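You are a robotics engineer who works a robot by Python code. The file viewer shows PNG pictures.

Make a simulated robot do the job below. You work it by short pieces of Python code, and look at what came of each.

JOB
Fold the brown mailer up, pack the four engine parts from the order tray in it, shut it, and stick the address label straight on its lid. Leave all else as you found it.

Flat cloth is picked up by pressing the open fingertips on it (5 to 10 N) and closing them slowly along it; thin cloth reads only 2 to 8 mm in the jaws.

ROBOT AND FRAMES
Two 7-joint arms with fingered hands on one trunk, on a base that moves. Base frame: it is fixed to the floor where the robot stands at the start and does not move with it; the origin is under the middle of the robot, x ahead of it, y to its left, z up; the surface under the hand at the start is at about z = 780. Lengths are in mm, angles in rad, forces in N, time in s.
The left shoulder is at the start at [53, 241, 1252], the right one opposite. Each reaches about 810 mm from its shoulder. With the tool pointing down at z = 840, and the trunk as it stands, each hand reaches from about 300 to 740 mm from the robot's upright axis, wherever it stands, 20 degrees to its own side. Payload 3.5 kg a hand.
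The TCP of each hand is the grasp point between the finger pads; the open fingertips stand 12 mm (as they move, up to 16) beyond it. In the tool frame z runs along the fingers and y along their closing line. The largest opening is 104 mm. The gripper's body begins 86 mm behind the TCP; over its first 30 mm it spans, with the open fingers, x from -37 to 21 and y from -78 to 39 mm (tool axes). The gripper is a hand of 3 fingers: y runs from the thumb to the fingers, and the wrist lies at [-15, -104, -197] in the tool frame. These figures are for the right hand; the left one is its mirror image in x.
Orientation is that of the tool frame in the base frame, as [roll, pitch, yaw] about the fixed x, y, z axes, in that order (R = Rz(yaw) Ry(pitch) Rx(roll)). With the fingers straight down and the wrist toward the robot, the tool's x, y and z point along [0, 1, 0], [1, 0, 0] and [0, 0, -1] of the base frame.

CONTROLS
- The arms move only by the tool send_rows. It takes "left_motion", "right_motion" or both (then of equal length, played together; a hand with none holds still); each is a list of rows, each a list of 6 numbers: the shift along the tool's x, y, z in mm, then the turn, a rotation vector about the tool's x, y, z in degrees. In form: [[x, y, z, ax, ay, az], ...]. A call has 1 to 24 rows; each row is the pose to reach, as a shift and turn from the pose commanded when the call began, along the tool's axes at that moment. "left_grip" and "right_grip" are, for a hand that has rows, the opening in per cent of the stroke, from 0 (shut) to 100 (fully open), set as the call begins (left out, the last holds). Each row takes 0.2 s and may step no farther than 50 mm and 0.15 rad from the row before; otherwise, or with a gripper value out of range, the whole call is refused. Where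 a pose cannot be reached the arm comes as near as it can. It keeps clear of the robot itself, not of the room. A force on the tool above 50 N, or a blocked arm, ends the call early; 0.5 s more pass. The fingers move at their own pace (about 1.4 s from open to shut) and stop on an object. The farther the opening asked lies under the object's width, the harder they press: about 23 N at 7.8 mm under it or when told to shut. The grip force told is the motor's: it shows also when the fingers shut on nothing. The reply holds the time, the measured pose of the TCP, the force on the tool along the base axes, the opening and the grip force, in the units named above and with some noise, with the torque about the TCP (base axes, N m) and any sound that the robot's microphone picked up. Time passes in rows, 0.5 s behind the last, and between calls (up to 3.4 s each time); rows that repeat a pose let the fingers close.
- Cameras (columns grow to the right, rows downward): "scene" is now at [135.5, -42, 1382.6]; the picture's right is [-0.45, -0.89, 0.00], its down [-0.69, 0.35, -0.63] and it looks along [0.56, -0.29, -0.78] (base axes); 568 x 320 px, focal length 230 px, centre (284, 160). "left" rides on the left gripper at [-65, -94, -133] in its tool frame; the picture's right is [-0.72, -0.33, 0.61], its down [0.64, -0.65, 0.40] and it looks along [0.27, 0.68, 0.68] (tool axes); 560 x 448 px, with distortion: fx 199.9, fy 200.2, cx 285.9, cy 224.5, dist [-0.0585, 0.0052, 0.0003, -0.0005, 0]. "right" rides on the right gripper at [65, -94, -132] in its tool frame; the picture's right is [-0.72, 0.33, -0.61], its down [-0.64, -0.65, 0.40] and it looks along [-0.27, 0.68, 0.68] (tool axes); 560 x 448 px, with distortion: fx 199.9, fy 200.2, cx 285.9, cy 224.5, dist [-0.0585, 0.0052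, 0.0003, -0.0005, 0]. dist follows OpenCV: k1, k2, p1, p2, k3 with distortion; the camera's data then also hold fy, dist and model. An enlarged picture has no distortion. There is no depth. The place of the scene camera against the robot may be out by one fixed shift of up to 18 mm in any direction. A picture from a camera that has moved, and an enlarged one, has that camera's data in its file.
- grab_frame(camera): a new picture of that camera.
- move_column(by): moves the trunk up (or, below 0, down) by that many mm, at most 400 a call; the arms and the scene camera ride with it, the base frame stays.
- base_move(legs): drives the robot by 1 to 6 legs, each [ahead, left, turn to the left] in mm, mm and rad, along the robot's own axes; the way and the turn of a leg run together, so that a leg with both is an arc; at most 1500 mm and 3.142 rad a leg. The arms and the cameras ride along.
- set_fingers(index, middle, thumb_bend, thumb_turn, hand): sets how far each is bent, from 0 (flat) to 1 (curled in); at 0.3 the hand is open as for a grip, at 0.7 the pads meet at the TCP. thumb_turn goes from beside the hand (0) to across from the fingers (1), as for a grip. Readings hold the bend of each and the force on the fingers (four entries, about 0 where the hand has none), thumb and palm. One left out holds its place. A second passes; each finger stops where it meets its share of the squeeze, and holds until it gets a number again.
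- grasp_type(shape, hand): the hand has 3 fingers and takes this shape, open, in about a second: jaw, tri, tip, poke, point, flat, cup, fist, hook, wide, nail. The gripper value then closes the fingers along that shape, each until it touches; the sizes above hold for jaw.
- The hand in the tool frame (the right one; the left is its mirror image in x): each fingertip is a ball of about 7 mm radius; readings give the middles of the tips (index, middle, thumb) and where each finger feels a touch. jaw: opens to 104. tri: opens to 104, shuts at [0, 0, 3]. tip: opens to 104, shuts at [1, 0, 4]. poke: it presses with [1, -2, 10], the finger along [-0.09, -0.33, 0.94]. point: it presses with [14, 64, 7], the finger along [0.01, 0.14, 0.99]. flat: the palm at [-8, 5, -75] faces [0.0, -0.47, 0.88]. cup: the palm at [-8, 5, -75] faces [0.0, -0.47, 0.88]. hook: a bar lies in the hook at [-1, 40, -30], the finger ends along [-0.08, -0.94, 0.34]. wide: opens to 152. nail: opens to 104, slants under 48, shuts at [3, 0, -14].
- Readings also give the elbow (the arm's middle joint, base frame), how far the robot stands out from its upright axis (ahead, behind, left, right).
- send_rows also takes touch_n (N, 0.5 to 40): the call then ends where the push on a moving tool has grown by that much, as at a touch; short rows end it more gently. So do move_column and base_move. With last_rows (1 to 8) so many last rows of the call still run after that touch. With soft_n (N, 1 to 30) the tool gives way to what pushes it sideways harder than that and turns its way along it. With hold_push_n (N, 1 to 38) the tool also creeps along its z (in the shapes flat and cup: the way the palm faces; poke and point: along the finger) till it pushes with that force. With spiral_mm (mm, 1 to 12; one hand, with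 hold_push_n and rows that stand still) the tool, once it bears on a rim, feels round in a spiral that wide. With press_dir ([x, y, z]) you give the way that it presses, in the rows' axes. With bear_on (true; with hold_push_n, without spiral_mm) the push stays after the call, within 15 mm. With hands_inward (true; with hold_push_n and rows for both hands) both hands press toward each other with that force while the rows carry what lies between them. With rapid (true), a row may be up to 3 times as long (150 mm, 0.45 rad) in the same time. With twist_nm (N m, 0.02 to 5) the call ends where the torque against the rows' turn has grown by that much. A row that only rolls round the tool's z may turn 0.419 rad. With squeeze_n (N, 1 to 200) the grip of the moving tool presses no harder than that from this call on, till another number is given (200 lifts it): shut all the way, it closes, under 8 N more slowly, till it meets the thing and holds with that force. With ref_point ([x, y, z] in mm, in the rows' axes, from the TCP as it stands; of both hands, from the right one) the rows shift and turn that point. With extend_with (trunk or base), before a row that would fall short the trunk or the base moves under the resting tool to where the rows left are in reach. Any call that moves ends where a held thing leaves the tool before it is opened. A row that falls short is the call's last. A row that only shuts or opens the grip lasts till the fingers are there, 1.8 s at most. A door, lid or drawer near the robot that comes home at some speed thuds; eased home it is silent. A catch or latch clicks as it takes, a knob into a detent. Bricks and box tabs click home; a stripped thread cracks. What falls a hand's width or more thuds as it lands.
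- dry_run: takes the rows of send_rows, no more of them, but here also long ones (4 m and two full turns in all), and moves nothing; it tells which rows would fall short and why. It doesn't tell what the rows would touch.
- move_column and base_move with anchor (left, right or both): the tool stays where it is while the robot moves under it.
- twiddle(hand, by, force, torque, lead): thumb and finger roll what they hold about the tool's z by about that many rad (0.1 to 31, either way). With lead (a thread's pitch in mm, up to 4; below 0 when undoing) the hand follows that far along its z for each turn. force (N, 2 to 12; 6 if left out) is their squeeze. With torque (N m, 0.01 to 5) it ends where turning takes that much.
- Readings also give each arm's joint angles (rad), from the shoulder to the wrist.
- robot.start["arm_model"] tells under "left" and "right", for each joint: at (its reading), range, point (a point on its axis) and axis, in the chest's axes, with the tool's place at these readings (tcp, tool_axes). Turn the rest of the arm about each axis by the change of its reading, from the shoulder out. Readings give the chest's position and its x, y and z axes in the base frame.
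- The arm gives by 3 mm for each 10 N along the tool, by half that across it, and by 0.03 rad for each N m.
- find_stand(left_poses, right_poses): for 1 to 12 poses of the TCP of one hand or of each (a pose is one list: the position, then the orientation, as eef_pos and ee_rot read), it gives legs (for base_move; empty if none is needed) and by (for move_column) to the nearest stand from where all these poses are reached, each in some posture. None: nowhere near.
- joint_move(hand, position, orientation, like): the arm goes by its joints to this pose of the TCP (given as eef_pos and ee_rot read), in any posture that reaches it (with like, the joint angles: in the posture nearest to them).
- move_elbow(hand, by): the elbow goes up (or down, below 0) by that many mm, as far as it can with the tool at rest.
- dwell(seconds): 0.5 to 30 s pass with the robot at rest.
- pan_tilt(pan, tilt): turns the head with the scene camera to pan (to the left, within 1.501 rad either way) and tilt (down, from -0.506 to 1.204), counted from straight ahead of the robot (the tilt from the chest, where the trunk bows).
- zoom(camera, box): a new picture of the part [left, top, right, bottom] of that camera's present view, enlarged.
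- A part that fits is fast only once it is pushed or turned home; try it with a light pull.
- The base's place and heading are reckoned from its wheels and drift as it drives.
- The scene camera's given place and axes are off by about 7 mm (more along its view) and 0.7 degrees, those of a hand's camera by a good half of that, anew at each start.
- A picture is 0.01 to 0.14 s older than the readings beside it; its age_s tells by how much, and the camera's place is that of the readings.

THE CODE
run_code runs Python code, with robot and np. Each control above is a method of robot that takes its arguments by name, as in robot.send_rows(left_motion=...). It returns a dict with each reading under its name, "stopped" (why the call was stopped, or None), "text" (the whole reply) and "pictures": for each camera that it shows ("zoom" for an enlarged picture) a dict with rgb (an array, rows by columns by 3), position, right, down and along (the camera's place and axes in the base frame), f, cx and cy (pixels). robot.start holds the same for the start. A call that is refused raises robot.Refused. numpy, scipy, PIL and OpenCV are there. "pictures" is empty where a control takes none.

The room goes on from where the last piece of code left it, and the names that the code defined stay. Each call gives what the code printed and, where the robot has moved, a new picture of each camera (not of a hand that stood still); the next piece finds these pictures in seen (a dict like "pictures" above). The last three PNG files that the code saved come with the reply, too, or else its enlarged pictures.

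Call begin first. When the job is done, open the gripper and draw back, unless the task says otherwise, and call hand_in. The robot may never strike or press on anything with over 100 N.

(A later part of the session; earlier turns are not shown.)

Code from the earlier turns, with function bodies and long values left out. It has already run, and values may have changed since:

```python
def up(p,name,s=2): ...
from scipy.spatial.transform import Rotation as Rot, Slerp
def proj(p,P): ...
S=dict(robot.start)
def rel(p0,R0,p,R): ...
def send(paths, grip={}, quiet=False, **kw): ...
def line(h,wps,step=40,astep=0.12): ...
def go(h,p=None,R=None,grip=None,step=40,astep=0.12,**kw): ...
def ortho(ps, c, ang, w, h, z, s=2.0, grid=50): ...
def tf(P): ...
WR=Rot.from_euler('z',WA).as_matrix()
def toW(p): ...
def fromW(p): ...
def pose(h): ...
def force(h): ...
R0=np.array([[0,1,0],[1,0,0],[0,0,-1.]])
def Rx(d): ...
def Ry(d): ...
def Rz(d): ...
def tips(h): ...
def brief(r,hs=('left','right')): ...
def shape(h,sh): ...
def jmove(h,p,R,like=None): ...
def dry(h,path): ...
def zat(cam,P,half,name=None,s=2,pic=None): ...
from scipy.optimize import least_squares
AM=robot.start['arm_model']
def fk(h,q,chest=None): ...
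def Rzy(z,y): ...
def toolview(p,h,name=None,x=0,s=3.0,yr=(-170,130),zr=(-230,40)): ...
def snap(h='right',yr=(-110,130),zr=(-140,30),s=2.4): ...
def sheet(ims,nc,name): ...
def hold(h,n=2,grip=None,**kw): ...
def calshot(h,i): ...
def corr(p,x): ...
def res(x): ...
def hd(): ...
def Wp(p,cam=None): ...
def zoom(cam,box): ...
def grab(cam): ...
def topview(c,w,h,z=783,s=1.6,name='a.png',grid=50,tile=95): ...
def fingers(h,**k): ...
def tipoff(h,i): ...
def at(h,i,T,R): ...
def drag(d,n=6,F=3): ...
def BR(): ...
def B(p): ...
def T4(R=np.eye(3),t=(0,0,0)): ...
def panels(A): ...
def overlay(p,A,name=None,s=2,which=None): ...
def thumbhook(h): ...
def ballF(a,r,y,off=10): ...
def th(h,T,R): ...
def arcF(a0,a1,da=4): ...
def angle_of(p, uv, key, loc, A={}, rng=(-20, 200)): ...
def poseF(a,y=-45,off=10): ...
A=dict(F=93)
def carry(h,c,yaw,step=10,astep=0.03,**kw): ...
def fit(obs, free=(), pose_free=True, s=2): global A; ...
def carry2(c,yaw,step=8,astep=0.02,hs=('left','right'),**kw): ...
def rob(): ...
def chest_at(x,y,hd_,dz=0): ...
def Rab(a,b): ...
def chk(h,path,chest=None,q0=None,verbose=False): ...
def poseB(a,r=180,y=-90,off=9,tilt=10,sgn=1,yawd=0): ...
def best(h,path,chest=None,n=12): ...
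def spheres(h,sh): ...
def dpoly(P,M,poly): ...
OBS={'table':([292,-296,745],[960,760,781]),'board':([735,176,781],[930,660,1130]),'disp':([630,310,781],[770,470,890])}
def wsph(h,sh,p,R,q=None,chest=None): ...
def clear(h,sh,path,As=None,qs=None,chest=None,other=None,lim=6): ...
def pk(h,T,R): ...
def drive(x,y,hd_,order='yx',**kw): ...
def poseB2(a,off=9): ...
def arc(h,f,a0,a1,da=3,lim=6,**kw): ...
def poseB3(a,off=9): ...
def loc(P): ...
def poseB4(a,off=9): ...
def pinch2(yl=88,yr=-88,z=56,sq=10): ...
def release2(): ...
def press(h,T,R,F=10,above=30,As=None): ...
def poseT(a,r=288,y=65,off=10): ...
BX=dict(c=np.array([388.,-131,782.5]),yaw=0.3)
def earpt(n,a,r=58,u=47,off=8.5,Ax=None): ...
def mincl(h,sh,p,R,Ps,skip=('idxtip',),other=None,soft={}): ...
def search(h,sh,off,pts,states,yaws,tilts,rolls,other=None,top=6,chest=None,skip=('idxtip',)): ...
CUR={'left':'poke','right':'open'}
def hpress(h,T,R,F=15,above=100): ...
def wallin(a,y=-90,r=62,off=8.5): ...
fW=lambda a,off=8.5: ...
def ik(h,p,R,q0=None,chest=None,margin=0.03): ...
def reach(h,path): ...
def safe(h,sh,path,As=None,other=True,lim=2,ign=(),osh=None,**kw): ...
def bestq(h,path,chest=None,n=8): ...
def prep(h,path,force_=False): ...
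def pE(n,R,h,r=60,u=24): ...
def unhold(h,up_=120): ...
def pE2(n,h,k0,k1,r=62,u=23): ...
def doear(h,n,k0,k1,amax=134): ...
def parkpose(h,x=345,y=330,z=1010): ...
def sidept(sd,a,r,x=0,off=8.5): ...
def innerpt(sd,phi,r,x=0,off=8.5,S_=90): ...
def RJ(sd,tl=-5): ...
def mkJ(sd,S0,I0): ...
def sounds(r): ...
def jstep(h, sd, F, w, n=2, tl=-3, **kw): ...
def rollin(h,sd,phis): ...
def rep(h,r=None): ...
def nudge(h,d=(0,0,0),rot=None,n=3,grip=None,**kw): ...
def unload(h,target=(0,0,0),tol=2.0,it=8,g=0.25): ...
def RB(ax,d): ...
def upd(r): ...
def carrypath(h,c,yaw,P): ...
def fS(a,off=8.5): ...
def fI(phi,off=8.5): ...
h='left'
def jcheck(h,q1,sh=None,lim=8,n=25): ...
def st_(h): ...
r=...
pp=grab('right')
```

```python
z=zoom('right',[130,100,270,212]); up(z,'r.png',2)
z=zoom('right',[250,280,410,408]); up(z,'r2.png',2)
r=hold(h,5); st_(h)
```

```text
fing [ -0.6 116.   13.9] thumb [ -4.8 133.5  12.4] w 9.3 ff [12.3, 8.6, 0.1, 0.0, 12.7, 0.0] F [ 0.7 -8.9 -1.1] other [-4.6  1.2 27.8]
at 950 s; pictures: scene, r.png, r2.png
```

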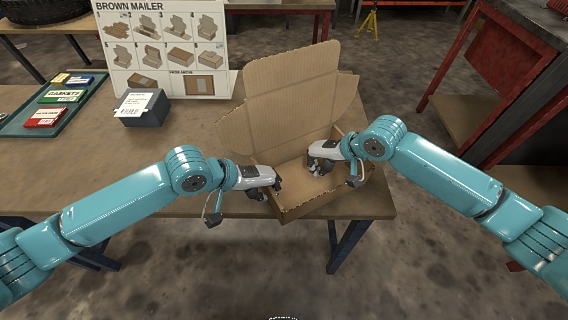

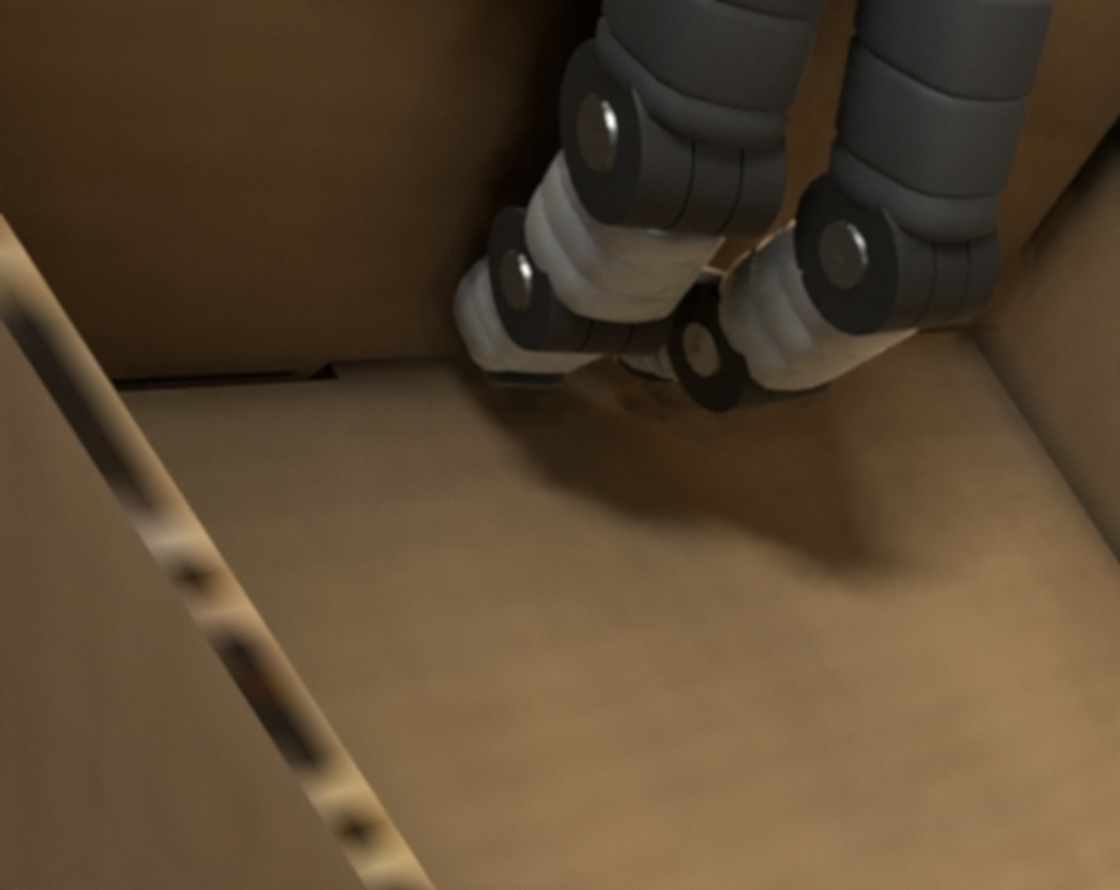

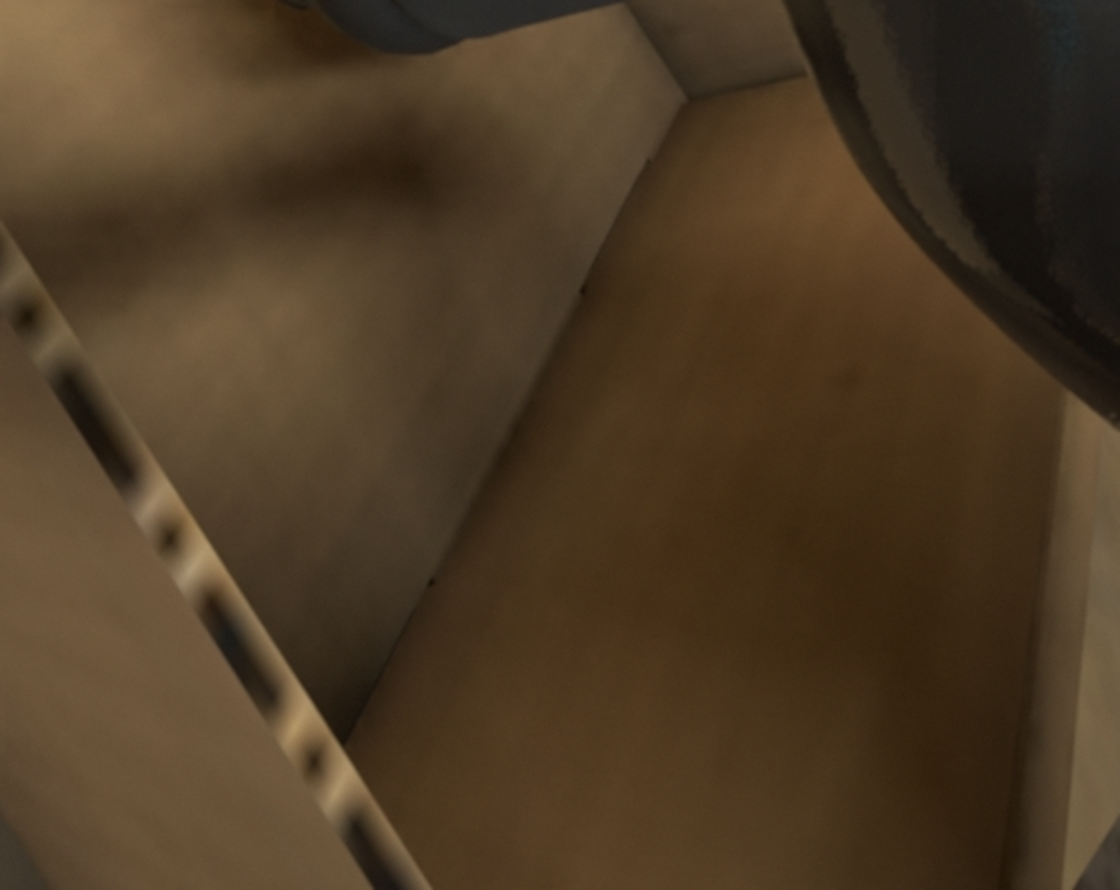

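```python
r=nudge(h,(0,-3,0),n=4); st_(h); print(sounds(r))
r=hold(h,5,grip=30); st_(h); print(sounds(r))
z=zoom('right',[130,100,270,212]); up(z,'r.png',2)
```

```text
fing [ -1.2 113.9  14. ] thumb [ -4.2 132.   11.3] w 9.3 ff [11.5, 6.7, 0.0, 0.0, 16.1, 0.0] F [-0.4 -3.   0.3] other [-4.5  0.9 27.2]
[]
   [robot says] 953.2 ['heard: click, click, click, click']
fing [  0.  104.7  16.4] thumb [ -0.7 150.5  10.7] w 31.3 ff [0.0, 0.0, 0.0, 0.1, 0.1, 0.0] F [-1.   0.6 -0.7] other [-2.9  0.6 27.2]
['heard: click, click, click, click']
at 953 s; pictures: scene, left, r.png
```

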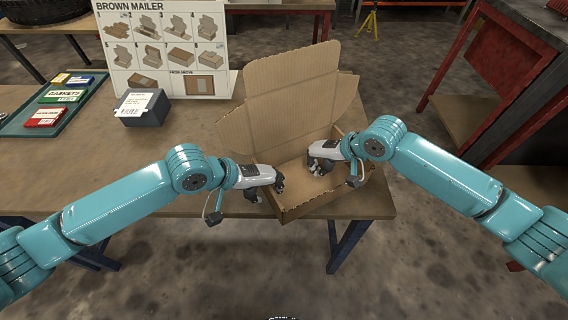

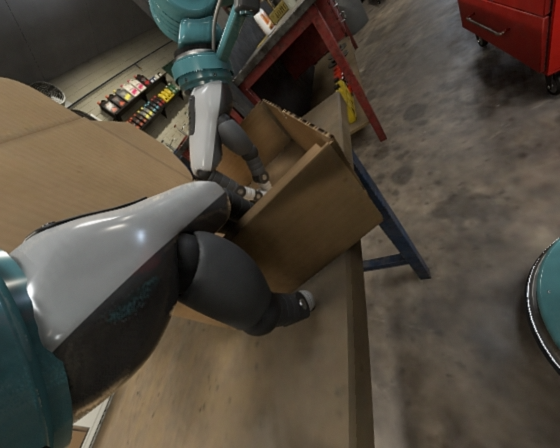

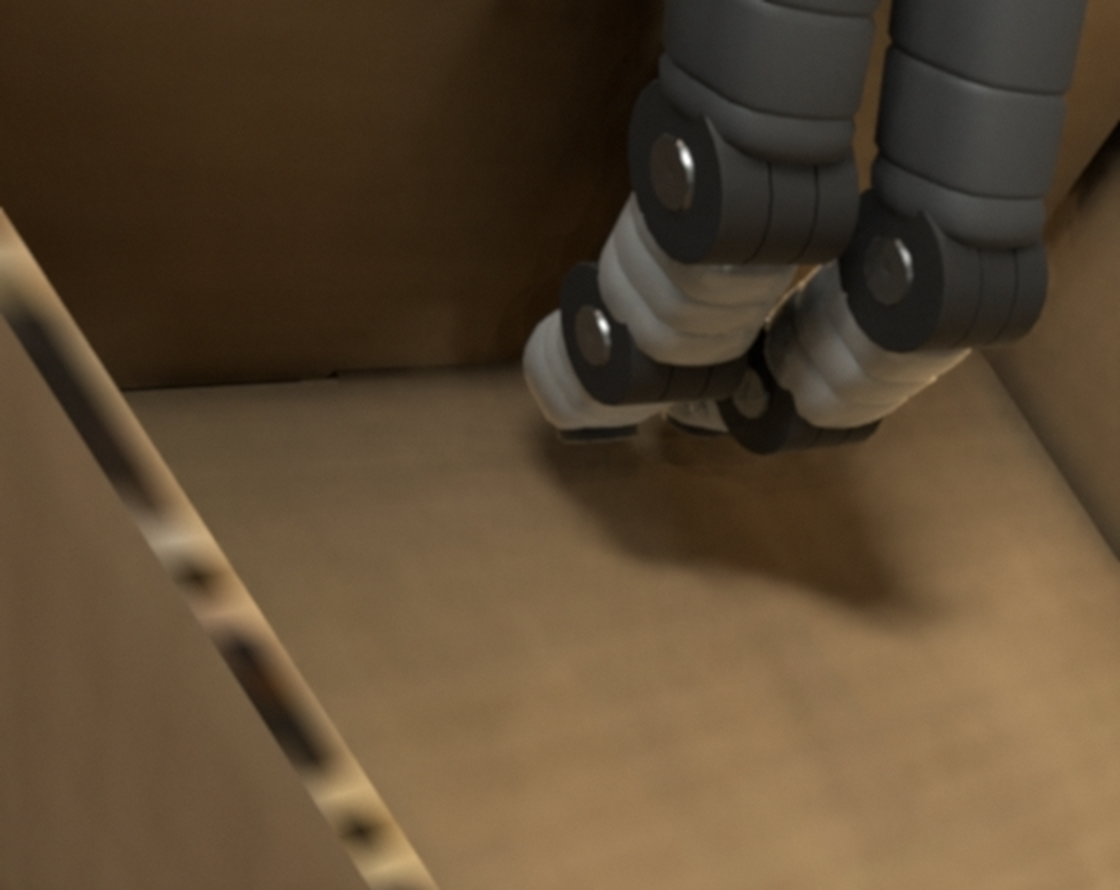

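```python
A.update(SL=90,IL=180)
p0,R0_=pose('left'); r=send({'left':line('left',[(p0+BR()@[0,-4,0]+[0,0,20],None),(p0+BR()@[0,-2,0]+[0,0,110],None)],step=15)},quiet=True); print(r['stopped'],force('left'))
unhold('right',130)
CUR['left']=30
print(pose('left')[0],pose('right')[0])
pp=grab('scene'); overlay(pp,A,'ov.png')
```

```text
None [ 0.6 -0.3  0.6]
[336.3  11.9 908.7] [ 403.4 -121.2  908.3]
at 957 s; pictures: scene, right, left, ov.png
```

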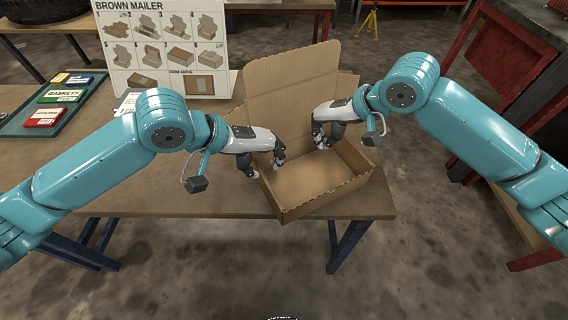

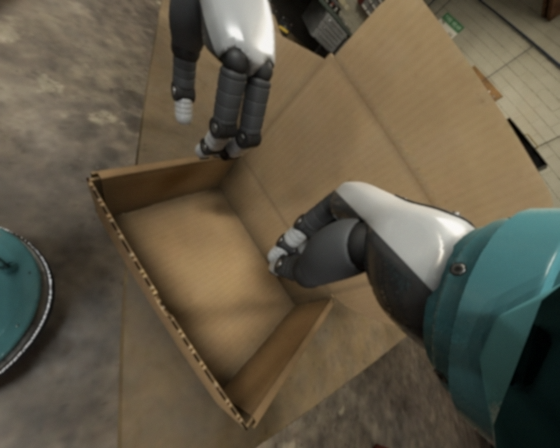

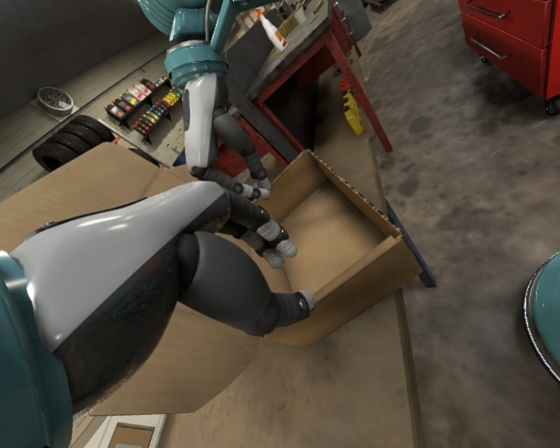

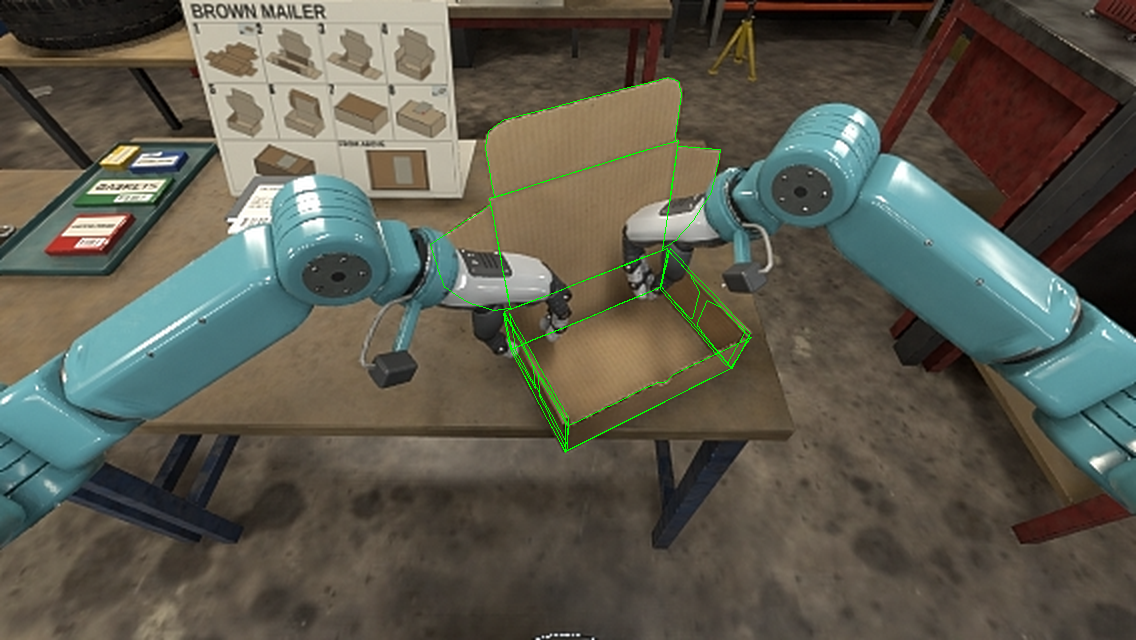

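```python
r=upd(robot.pan_tilt(pan=0.75,tilt=0.6))
pp=grab('scene'); up(pp,'a.png')
```

```text
at 959 s; pictures: scene, a.png
```

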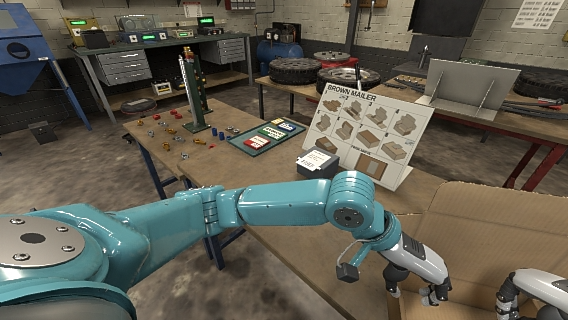

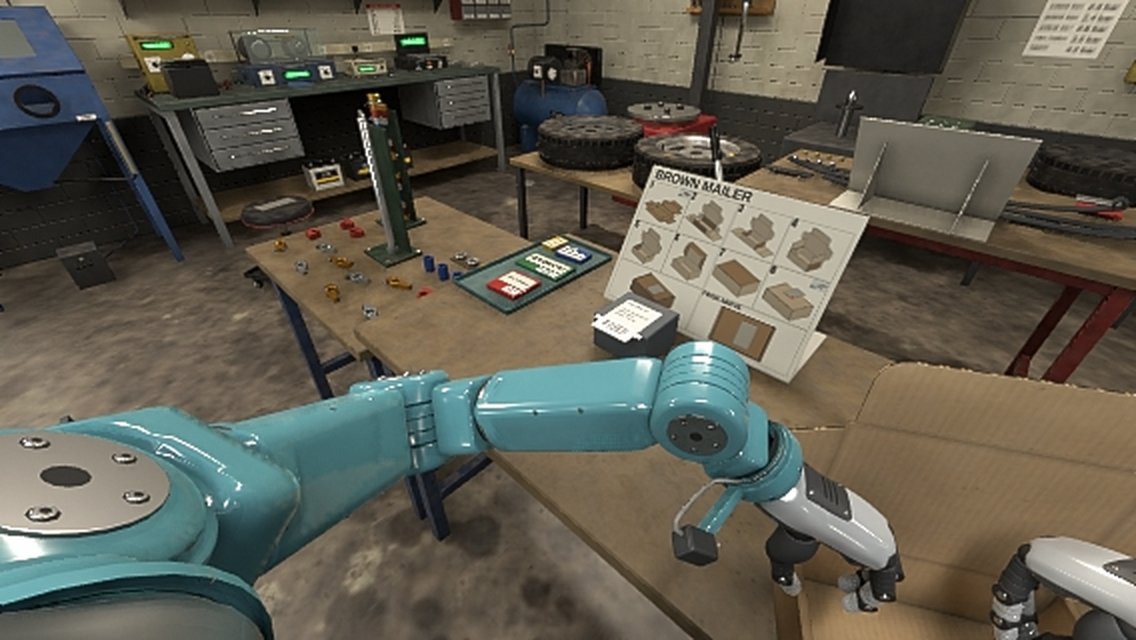

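```python
im=topview([620,700],800,760,z=783,s=1.4,name='a.png',grid=100)
pp=grab('scene'); z=zoom('scene',[215,105,315,161]); up(z,'b.png',2)
```

```text
at 959 s; pictures: a.png, b.png
```

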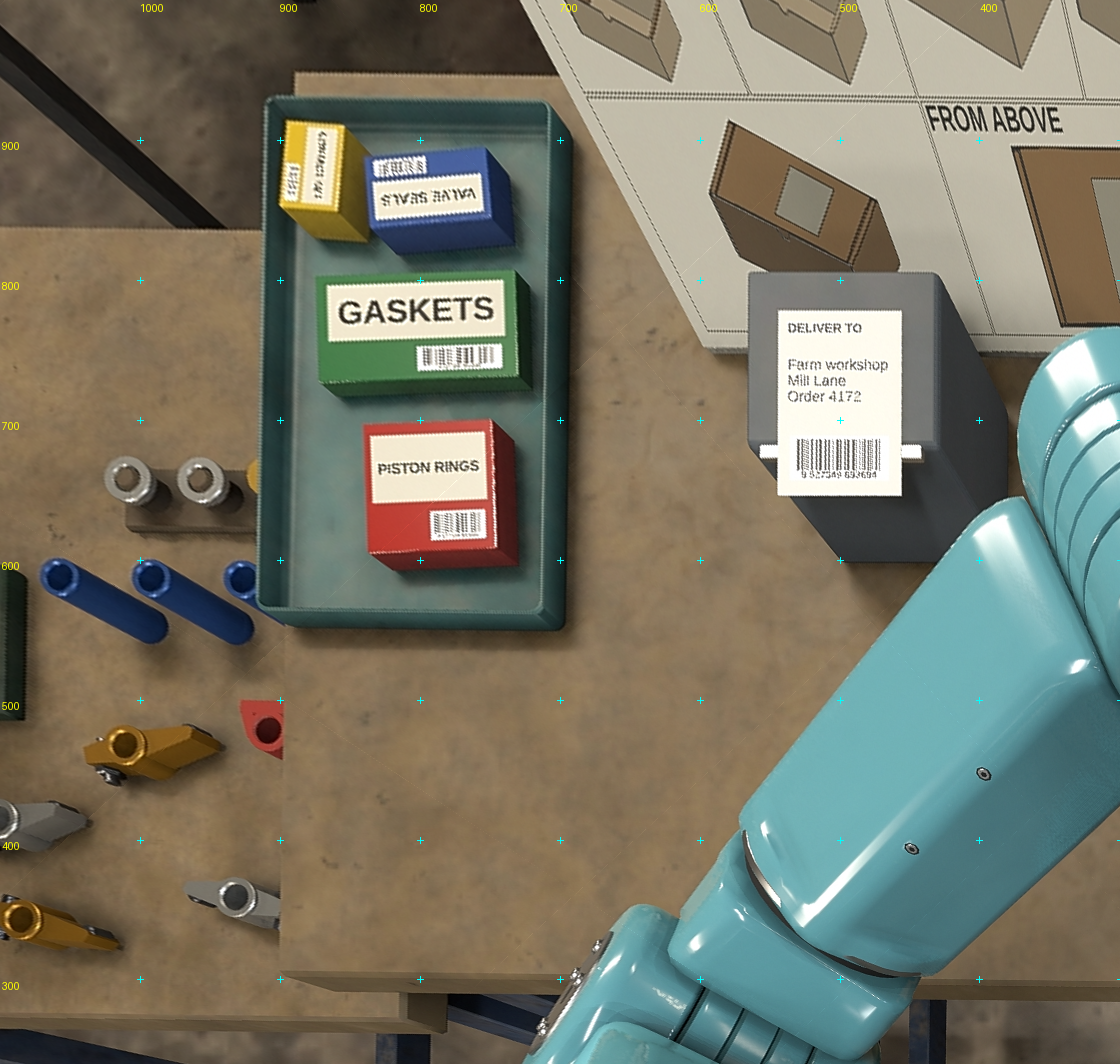

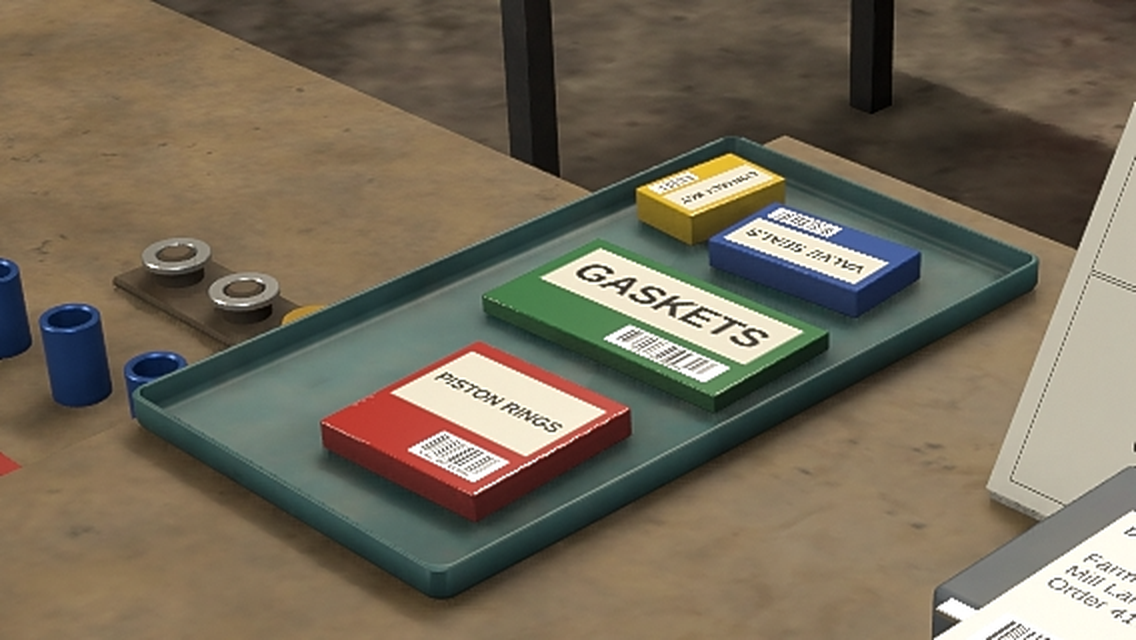

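```python
def fs(left=None,right=None):
    a={}
    for k,v in(('left',left),('right',right)):
        if v: a[k+'_poses']=[[float(x) for x in fromW(np.array(p,float))]+[float(x) for x in Rot.from_matrix(WR@R).as_euler('xyz')] for p,R in v]
    r=robot.find_stand(**a); print(r['text'][:400]); return r
r=fs(left=[([860,857,795],R0),([640,775,795],R0)])
r=fs(left=[([860,857,795],Rz(-90)@R0)])
print(AM['left'].keys(), AM['left']['range'])
```

```text
legs: [[300.0, 525.0, 0.0], [0.0, 0.0, -0.524]]
by: 0.0
legs: [[225.0, 1200.0, 0.0], [0.0, 0.0, -1.047]]
by: -200.0
dict_keys(['at', 'range', 'point', 'axis', 'slides', 'tcp', 'tool_axes']) [[-1.15192, 2.96706], [-0.40143, 2.56563], [-2.56563, 2.56563], [0.03491, 2.51327], [-2.86234, 2.86234], [-2.00713, 2.00713], [-3.00197, 3.00197]]
at 959 s; pictures: scene
```

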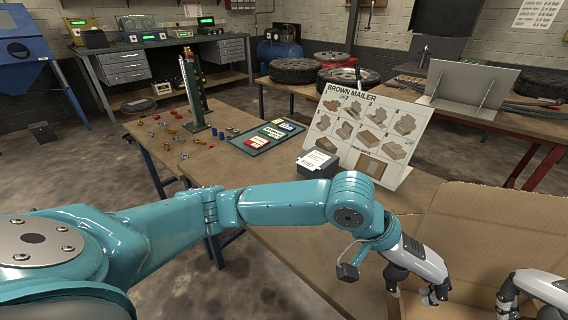

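```python
OBS.update(table=([297,-299,745],[940,900,781]),disp=([560,370,781],[745,505,870]),board=([735,176,781],[930,620,1130]))
r=upd(robot.pan_tilt(pan=0,tilt=0.9))
def sidegrip(h,z=52,x=-10): 
    sd='L' if h=='left' else 'R'; s=1 if h=='left' else -1
    return B([x,s*121.5,z]),RJ(sd,0)
for h in('left','right'):
    G,RG=sidegrip(h); pl=line(h,[(G+[0,0,75],RG),(G,RG)],step=20)
    w,m,qs=chk(h,pl); print(h,w,m,clear(h,32,pl,qs=qs))
    keep=dict(BX); pth=[]
    for t in np.linspace(0,1,6):
        BX['c']=keep['c']+t*(np.array([412,30,782.5])-keep['c']); BX['yaw']=keep['yaw']*(1-t); pth.append(sidegrip(h))
    BX.update(keep); print(chk(h,pl+pth)[:2],np.round(chk(h,pl+pth)[2][-1],2))
```

```text
left 0.0 0.46 {}
(np.float64(0.0), np.float64(0.46)) [ 1.1  0.7 -1.1  1.4  1.7 -1.2 -1.1]
right 0.0 0.4 {}
(np.float64(0.0), np.float64(0.4)) [ 1.2  0.5 -1.2  1.4  1.6 -1.1 -0.9]
at 960 s; pictures: scene
```

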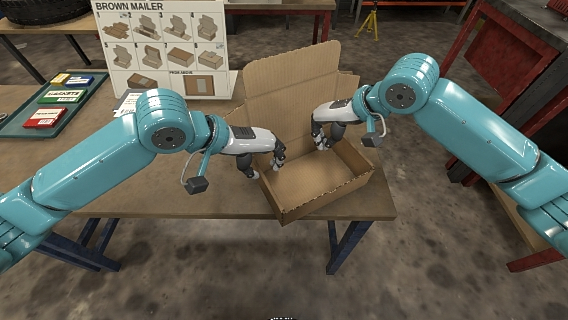

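```python
HS=('left','right')
G={h:sidegrip(h,x=0) for h in HS}
send({h:line(h,[(G[h][0]+[0,0,70],G[h][1])],step=25) for h in HS},{'left':32,'right':32},quiet=True,squeeze_n=200); CUR.update(left=32,right=32)
r=send({h:line(h,[G[h]],step=12) for h in HS},touch_n=3,quiet=True); print(r['stopped'])
if not r['stopped']:
    r=send({h:[G[h]]*7 for h in HS},{'left':0,'right':0},squeeze_n=8)
for h in HS: st_(h)
```

```text
None
t=968.3 stop=None
  left: p=[339.3   9.9 834.1] z=[0.01, 0.0, -1.0] y=[0.47, -0.88, 0.0] F=[0.2 0.3 0.2] w=7.3 gf=7.9 ff=[1.4, 1.3, 0.0, 0.1, 2.3, 0.1]
  right: p=[ 452.8 -203.8  833.4] z=[0.0, 0.0, -1.0] y=[-0.46, 0.89, 0.0] F=[0.7 0.3 0.2] w=7.7 gf=8.0 ff=[3.4, 2.5, 0.0, 0.1, 5.4, 0.0] 
fing [  3.3 113.3  48.3] thumb [  0.8 135.1  48.6] w 7.3 ff [1.4, 1.3, 0.0, 0.1, 2.3, 0.1] F [0.3 0.1 0.2] other [ 0.8 -0.   0.2]
fing [   4.4 -111.9   47.5] thumb [   1.  -132.6   48.9] w 7.7 ff [3.4, 2.5, 0.0, 0.1, 5.4, 0.0] F [ 0.8 -0.   0.2] other [0.3 0.1 0.2]
at 968 s; pictures: scene, right, left
```

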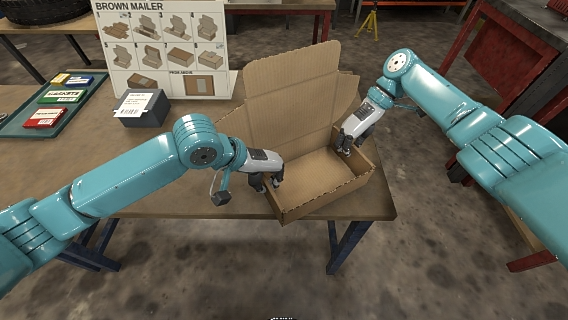

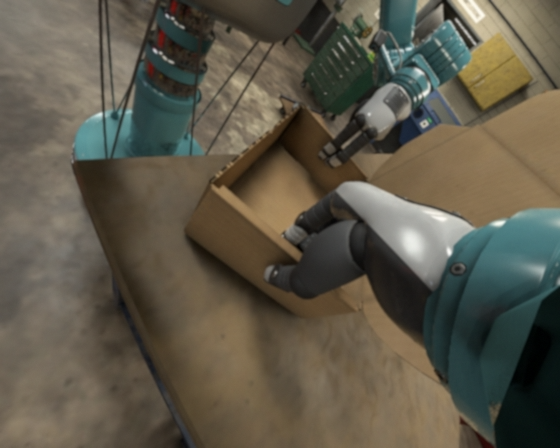

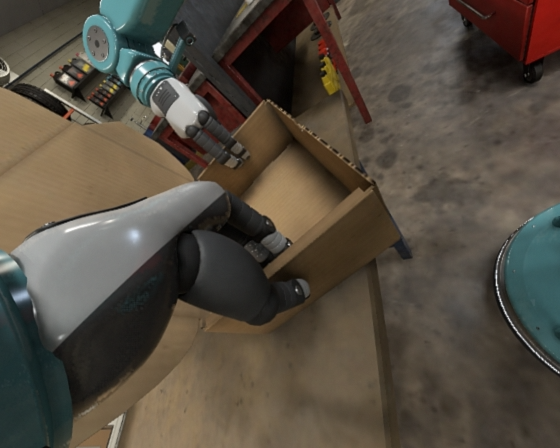

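```python
r=carry2((412,30),0)
send({h:[pose(h)]*4 for h in HS},{'left':32,'right':32},quiet=True,squeeze_n=200)
send({h:line(h,[(pose(h)[0]+[0,0,75],None)],step=20) for h in HS},quiet=True)
for h,s in(('left',1),('right',-1)):
    safe(h,32,line(h,[(B([-70,s*230,170]),Rz(-s*45)@R0)]))
pp=grab('scene'); overlay(pp,A,'ov.png')
```

```text
t=974.3 stop=None
  left: p=[412.1 152.  835.4] z=[0.01, 0.0, -1.0] y=[0.0, -1.0, -0.0] F=[ 0.3 -2.3  0.5] w=6.2 gf=8.0 ff=[3.3, 5.3, 0.0, 0.0, 5.9, 0.0]
  right: p=[413.5 -89.5 835.1] z=[0.0, 0.01, -1.0] y=[0.01, 1.0, 0.01] F=[0.1 1.4 1.2] w=6.6 gf=8.2 ff=[3.9, 4.4, 0.0, 0.0, 6.4, 0.1] 
Traceback (most recent call last):
  File "code120", line 5, in <module>
    safe(h,32,line(h,[(B([-70,s*230,170]),Rz(-s*45)@R0)]))
    ~~~~^^^^^^^^^^^^^^^^^^^^^^^^^^^^^^^^^^^^^^^^^^^^^^^^^^
  File "code65", line 18, in safe
    oth=wsph(o,osh or CUR[o],*pose(o),S[o+'_joint angles']) if other else None
        ~~~~^^^^^^^^^^^^^^^^^^^^^^^^^^^^^^^^^^^^^^^^^^^^^^^
  File "code37", line 34, in wsph
    n,C,r=spheres(h,sh); P=p+C@R.T
          ~~~~~~~^^^^^^
  File "code37", line 11, in spheres
    t=sh/100; ch=[np.array(SH[a])*t+np.array(SH[b])*(1-t) for a,b in zip(HS['open'],HS['shut'])]
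                                                                         ~~^^^^^^^^
TypeError: tuple indices must be integers or slices, not str
at 978 s; pictures: scene, right, left
```

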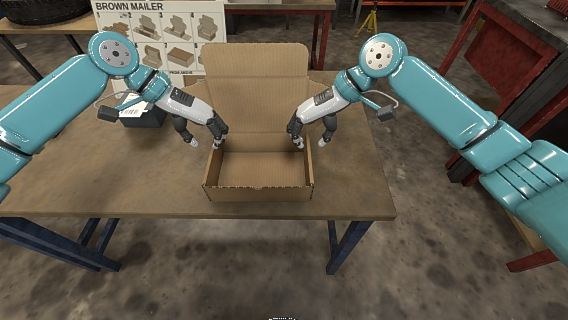

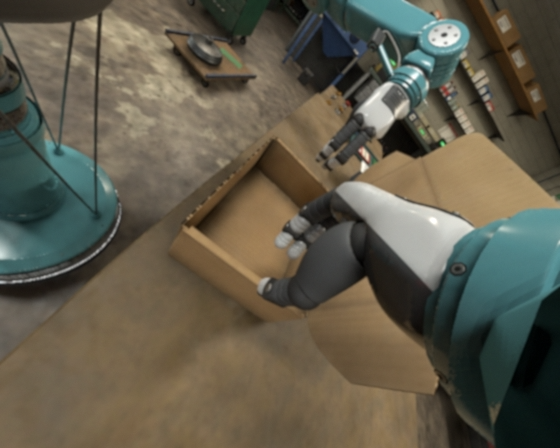

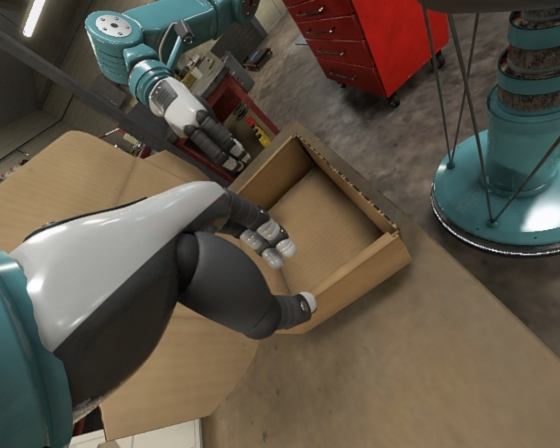

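```python
import linecache
exec(linecache.getlines('code37')[7]); LR=('left','right')
for h,s in(('left',1),('right',-1)):
    safe(h,32,line(h,[(B([-60,s*250,190]),Rz(-s*45)@R0)]))
pp=grab('scene'); overlay(pp,A,'ov.png')
print(S['left_joint angles'],S['right_joint angles'])
```

```text
[0.958, 1.286, -0.693, 2.021, 1.55, -1.136, -0.164] [1.005, 0.97, -0.703, 2.154, 1.248, -1.339, 0.169]
at 981 s; pictures: scene, right, left, ov.png
```

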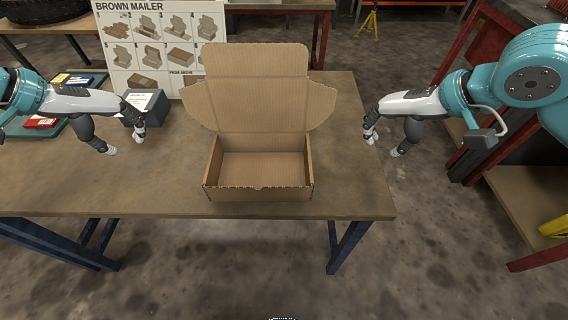

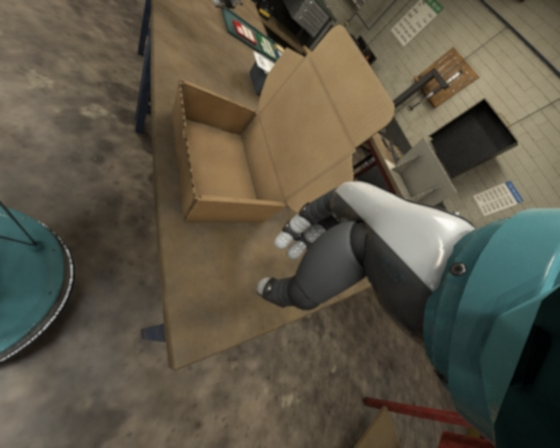

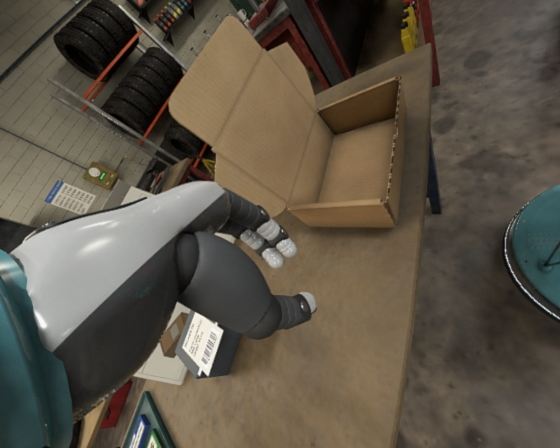

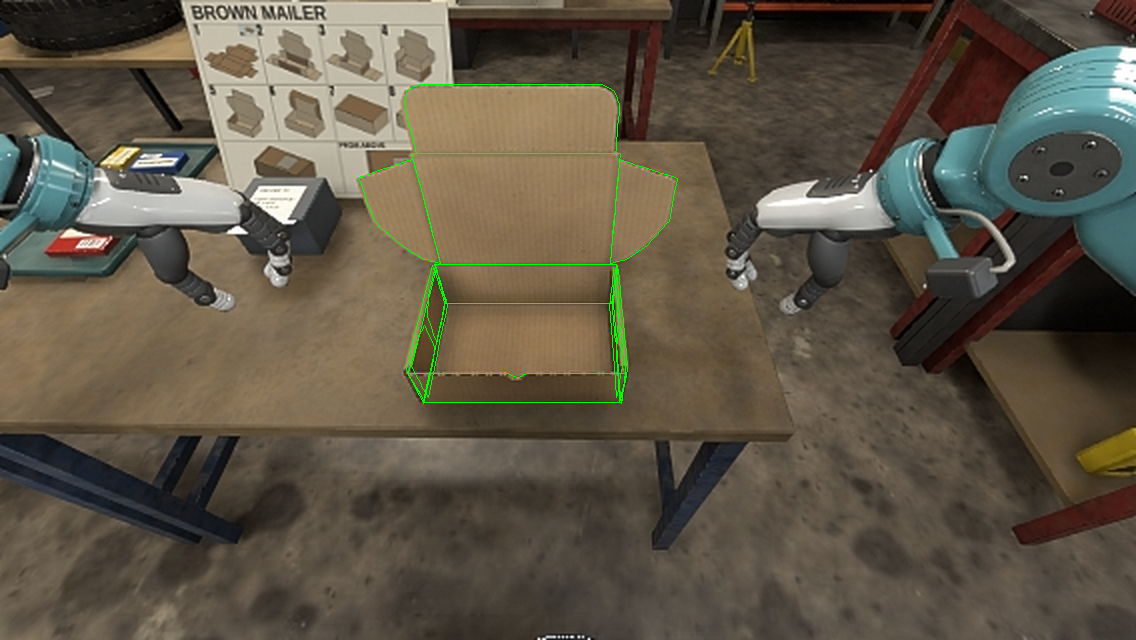

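```python
print(robot.start['chest position'],robot.start['chest axes'])
safe('right',32,line('right',[(np.array([300,-300,1000.]),Rz(45)@R0)]))
drive(-20,560,0)
r=upd(robot.pan_tilt(pan=0.3,tilt=0.7))
pp=grab('scene'); up(pp,'a.png')
```

```text
[33.8, 0.1, 1253.7] [[0.9957, 0.0, -0.0924], [0.0, 1.0, 0.0], [0.0924, 0.0, 0.9957]]
drive None [-23.7 555.8   0.1] [521.0, 240.0, 597.0, 606.0]
at 988 s; pictures: scene, right, left, a.png
```

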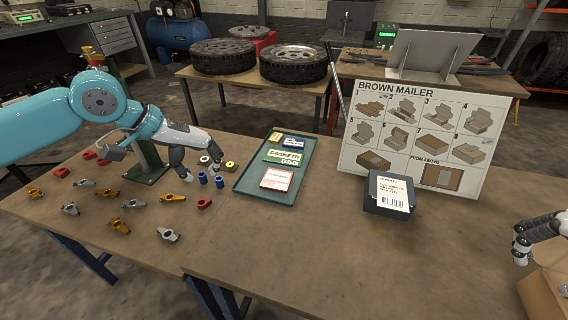

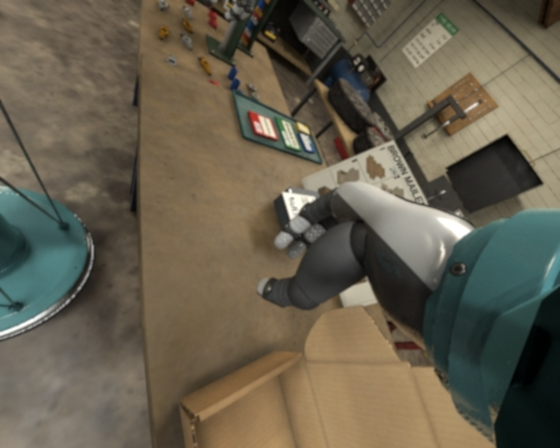

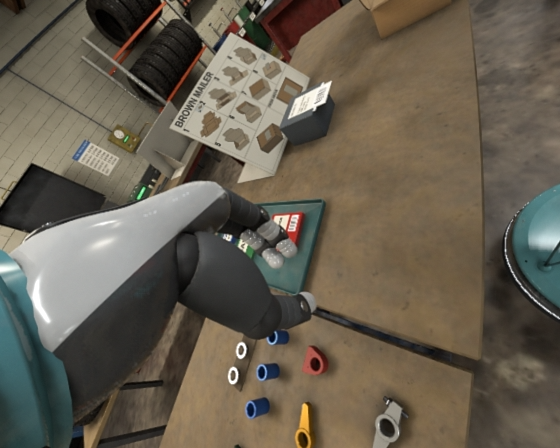

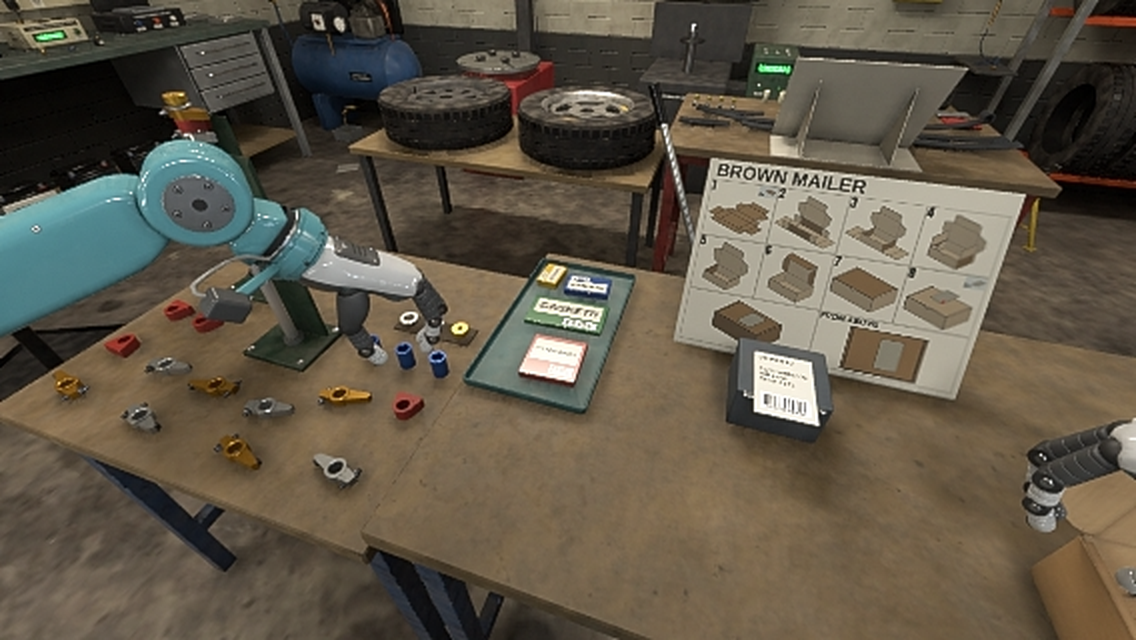

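```python
zb=zoom('scene',[330,72,520,179+30]); up(zb,'a.png',2)
zt1=zoom('scene',[225,120,335,210]); up(zt1,'b.png',2)
zd1=zoom('scene',[345,160,440,225]); up(zd1,'c.png',2)
print(zb['rgb'].shape,zt1['rgb'].shape,zd1['rgb'].shape)
```

```text
(320, 568, 3) (320, 568, 3) (320, 568, 3)
at 988 s; pictures: a.png, b.png, c.png
```

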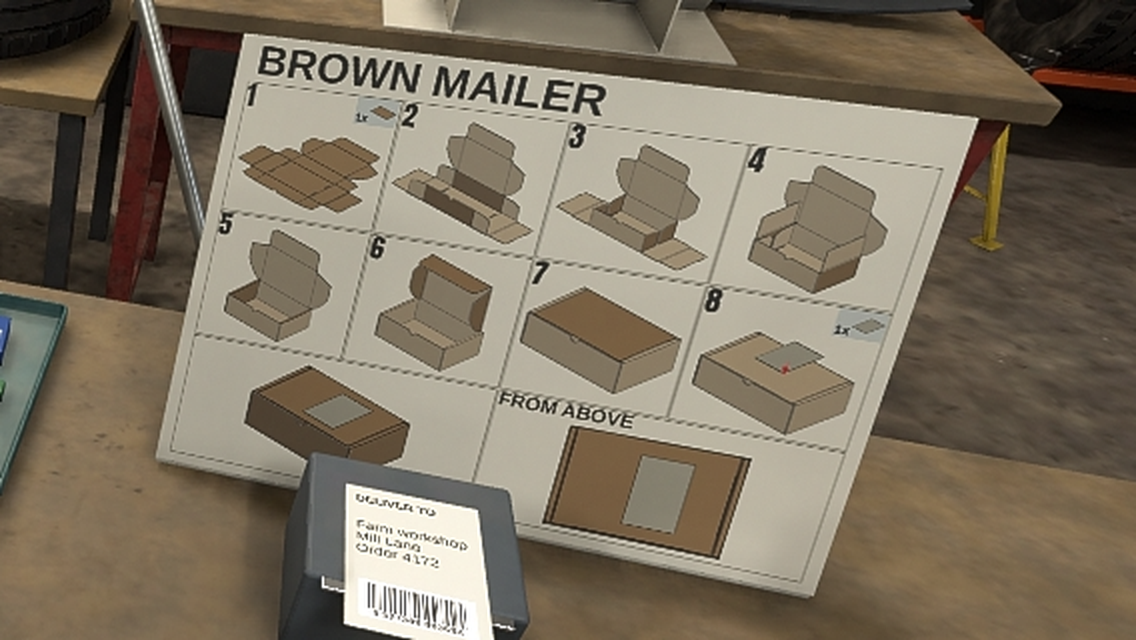

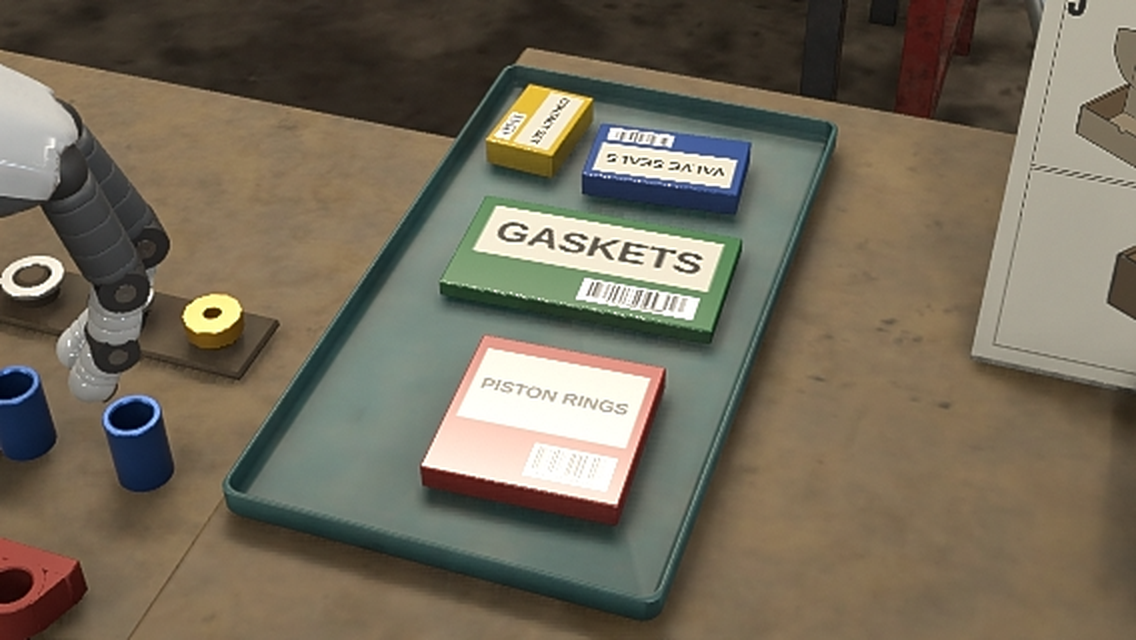

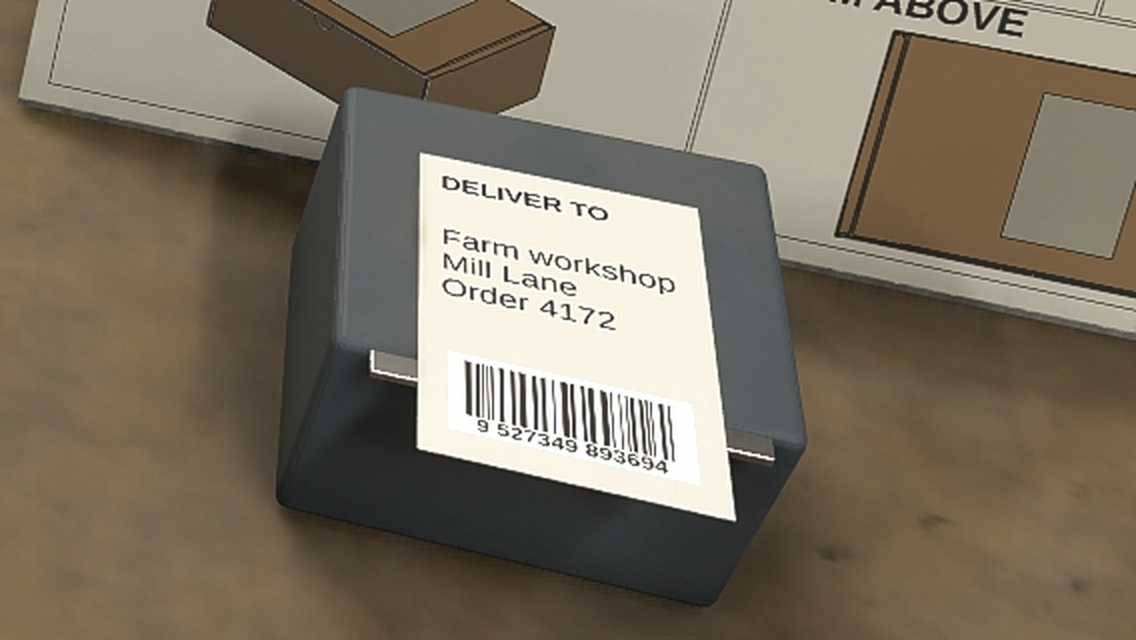

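```python
import cv2
zt0=z
O1=dict(red=dict(BL=(483,336),BR=(666,367),FR=(619,505),FL=(421,467),fl=(423,486),fr=(617,524)),
green=dict(BL=(486,197),BR=(742,237),FR=(714,332),FL=(441,282),fl=(442,295),fr=(711,343)),
blue=dict(BL=(600,123),BR=(751,141),FR=(739,193),FL=(583,173),fl=(583,194),fr=(736,214)),
yellow=dict(BL=(528,84),BR=(593,96),FR=(552,156),FL=(486,142),fl=(488,165),fr=(552,177)))
O0=dict(red=dict(FL=(322,422),BL=(481,342),BR=(633,408),FR=(476,495),fl=(324,446),fr=(477,521),br=(633,431)),
green=dict(FL=(483,296),BL=(597,239),BR=(830,332),FR=(714,394),fl=(484,311),fr=(714,411),br=(829,347)),
blue=dict(FL=(709,238),BL=(776,203),BR=(920,253),FR=(856,291),fl=(710,262),fr=(855,317),br=(919,277)),
yellow=dict(FL=(637,190),BL=(731,153),BR=(785,174),FR=(692,215),fl=(638,217),fr=(692,243)))
def corner(x,k):
    cx,cy,yw,a,b,hh,z0=x; K=k.upper()
    return np.array([cx,cy,z0+(hh if k==K else 0)])+Rz(yw)@[a/2*(1 if K[0]=='B' else -1),b/2*(1 if K[1]=='L' else -1),0]
def cfit(views,x0,free=range(7)):
    x0=np.array(x0,float); free=list(free)
    def f(v):
        x=x0.copy(); x[free]=v
        return np.concatenate([(proj(p,corner(x,k))[0]-np.array(uv)/2)*np.linalg.norm(corner(x,k)-p['position'])/p['f'] for p,O in views for k,uv in O.items()])
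    r=least_squares(f,x0[free]); x0[free]=r.x; return x0,np.abs(r.fun).max()
PT={}
for k,x0 in dict(red=[640,775,0,90,90,14,784],green=[758,790,0,75,140,12,784],blue=[850,775,0,50,82,20,784],yellow=[860,857,0,60,40,20,784]).items():
    print(k,*cfit([(zt1,O1[k])],x0,range(6)),'|',*cfit([(zt0,O0[k])],x0,range(6)),'|',*cfit([(zt0,O0[k]),(zt1,O1[k])],x0))
    PT[k]=cfit([(zt1,O1[k])],x0,range(6))[0]
zf=zoom('scene',[405,150,480,200]); up(zf,'a.png',2)
```

```text
red [643.8 758.9   2.5  89.2  89.6  12.2 784. ] 0.5786240687859895 | [639.9 775.8   2.6  90.3  89.5  11.3 784. ] 0.5119305941477206 | [622.9 752.6   2.4  85.9  86.5  11.8 802.4] 3.120852473596629
green [760.8 773.    2.3  74.3 139.4   8.  784. ] 0.6017788191193258 | [756.2 790.7   2.2  74.4 139.6   7.7 784. ] 0.7150254946067666 | [733.7 765.4   2.2  70.8 134.2   8.2 803.8] 3.427773617281928
blue [850.  758.5   5.4  48.   84.7  14.3 784. ] 0.506764278017533 | [846.3 776.6   3.9  48.3  85.   12.4 784. ] 0.35225255360571484 | [820.4 751.7   4.5  45.9  81.5  13.3 803.6] 3.3224602729134514
yellow [863.1 836.5  -2.9  62.2  39.   14.9 784. ] 0.7198381109450902 | [860.  855.5  -2.4  61.7  37.8  14.2 784. ] 0.6284784384597191 | [831.8 826.1  -2.8  59.3  37.1  14.  805.2] 2.512077749708893
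at 988 s; pictures: a.png
```

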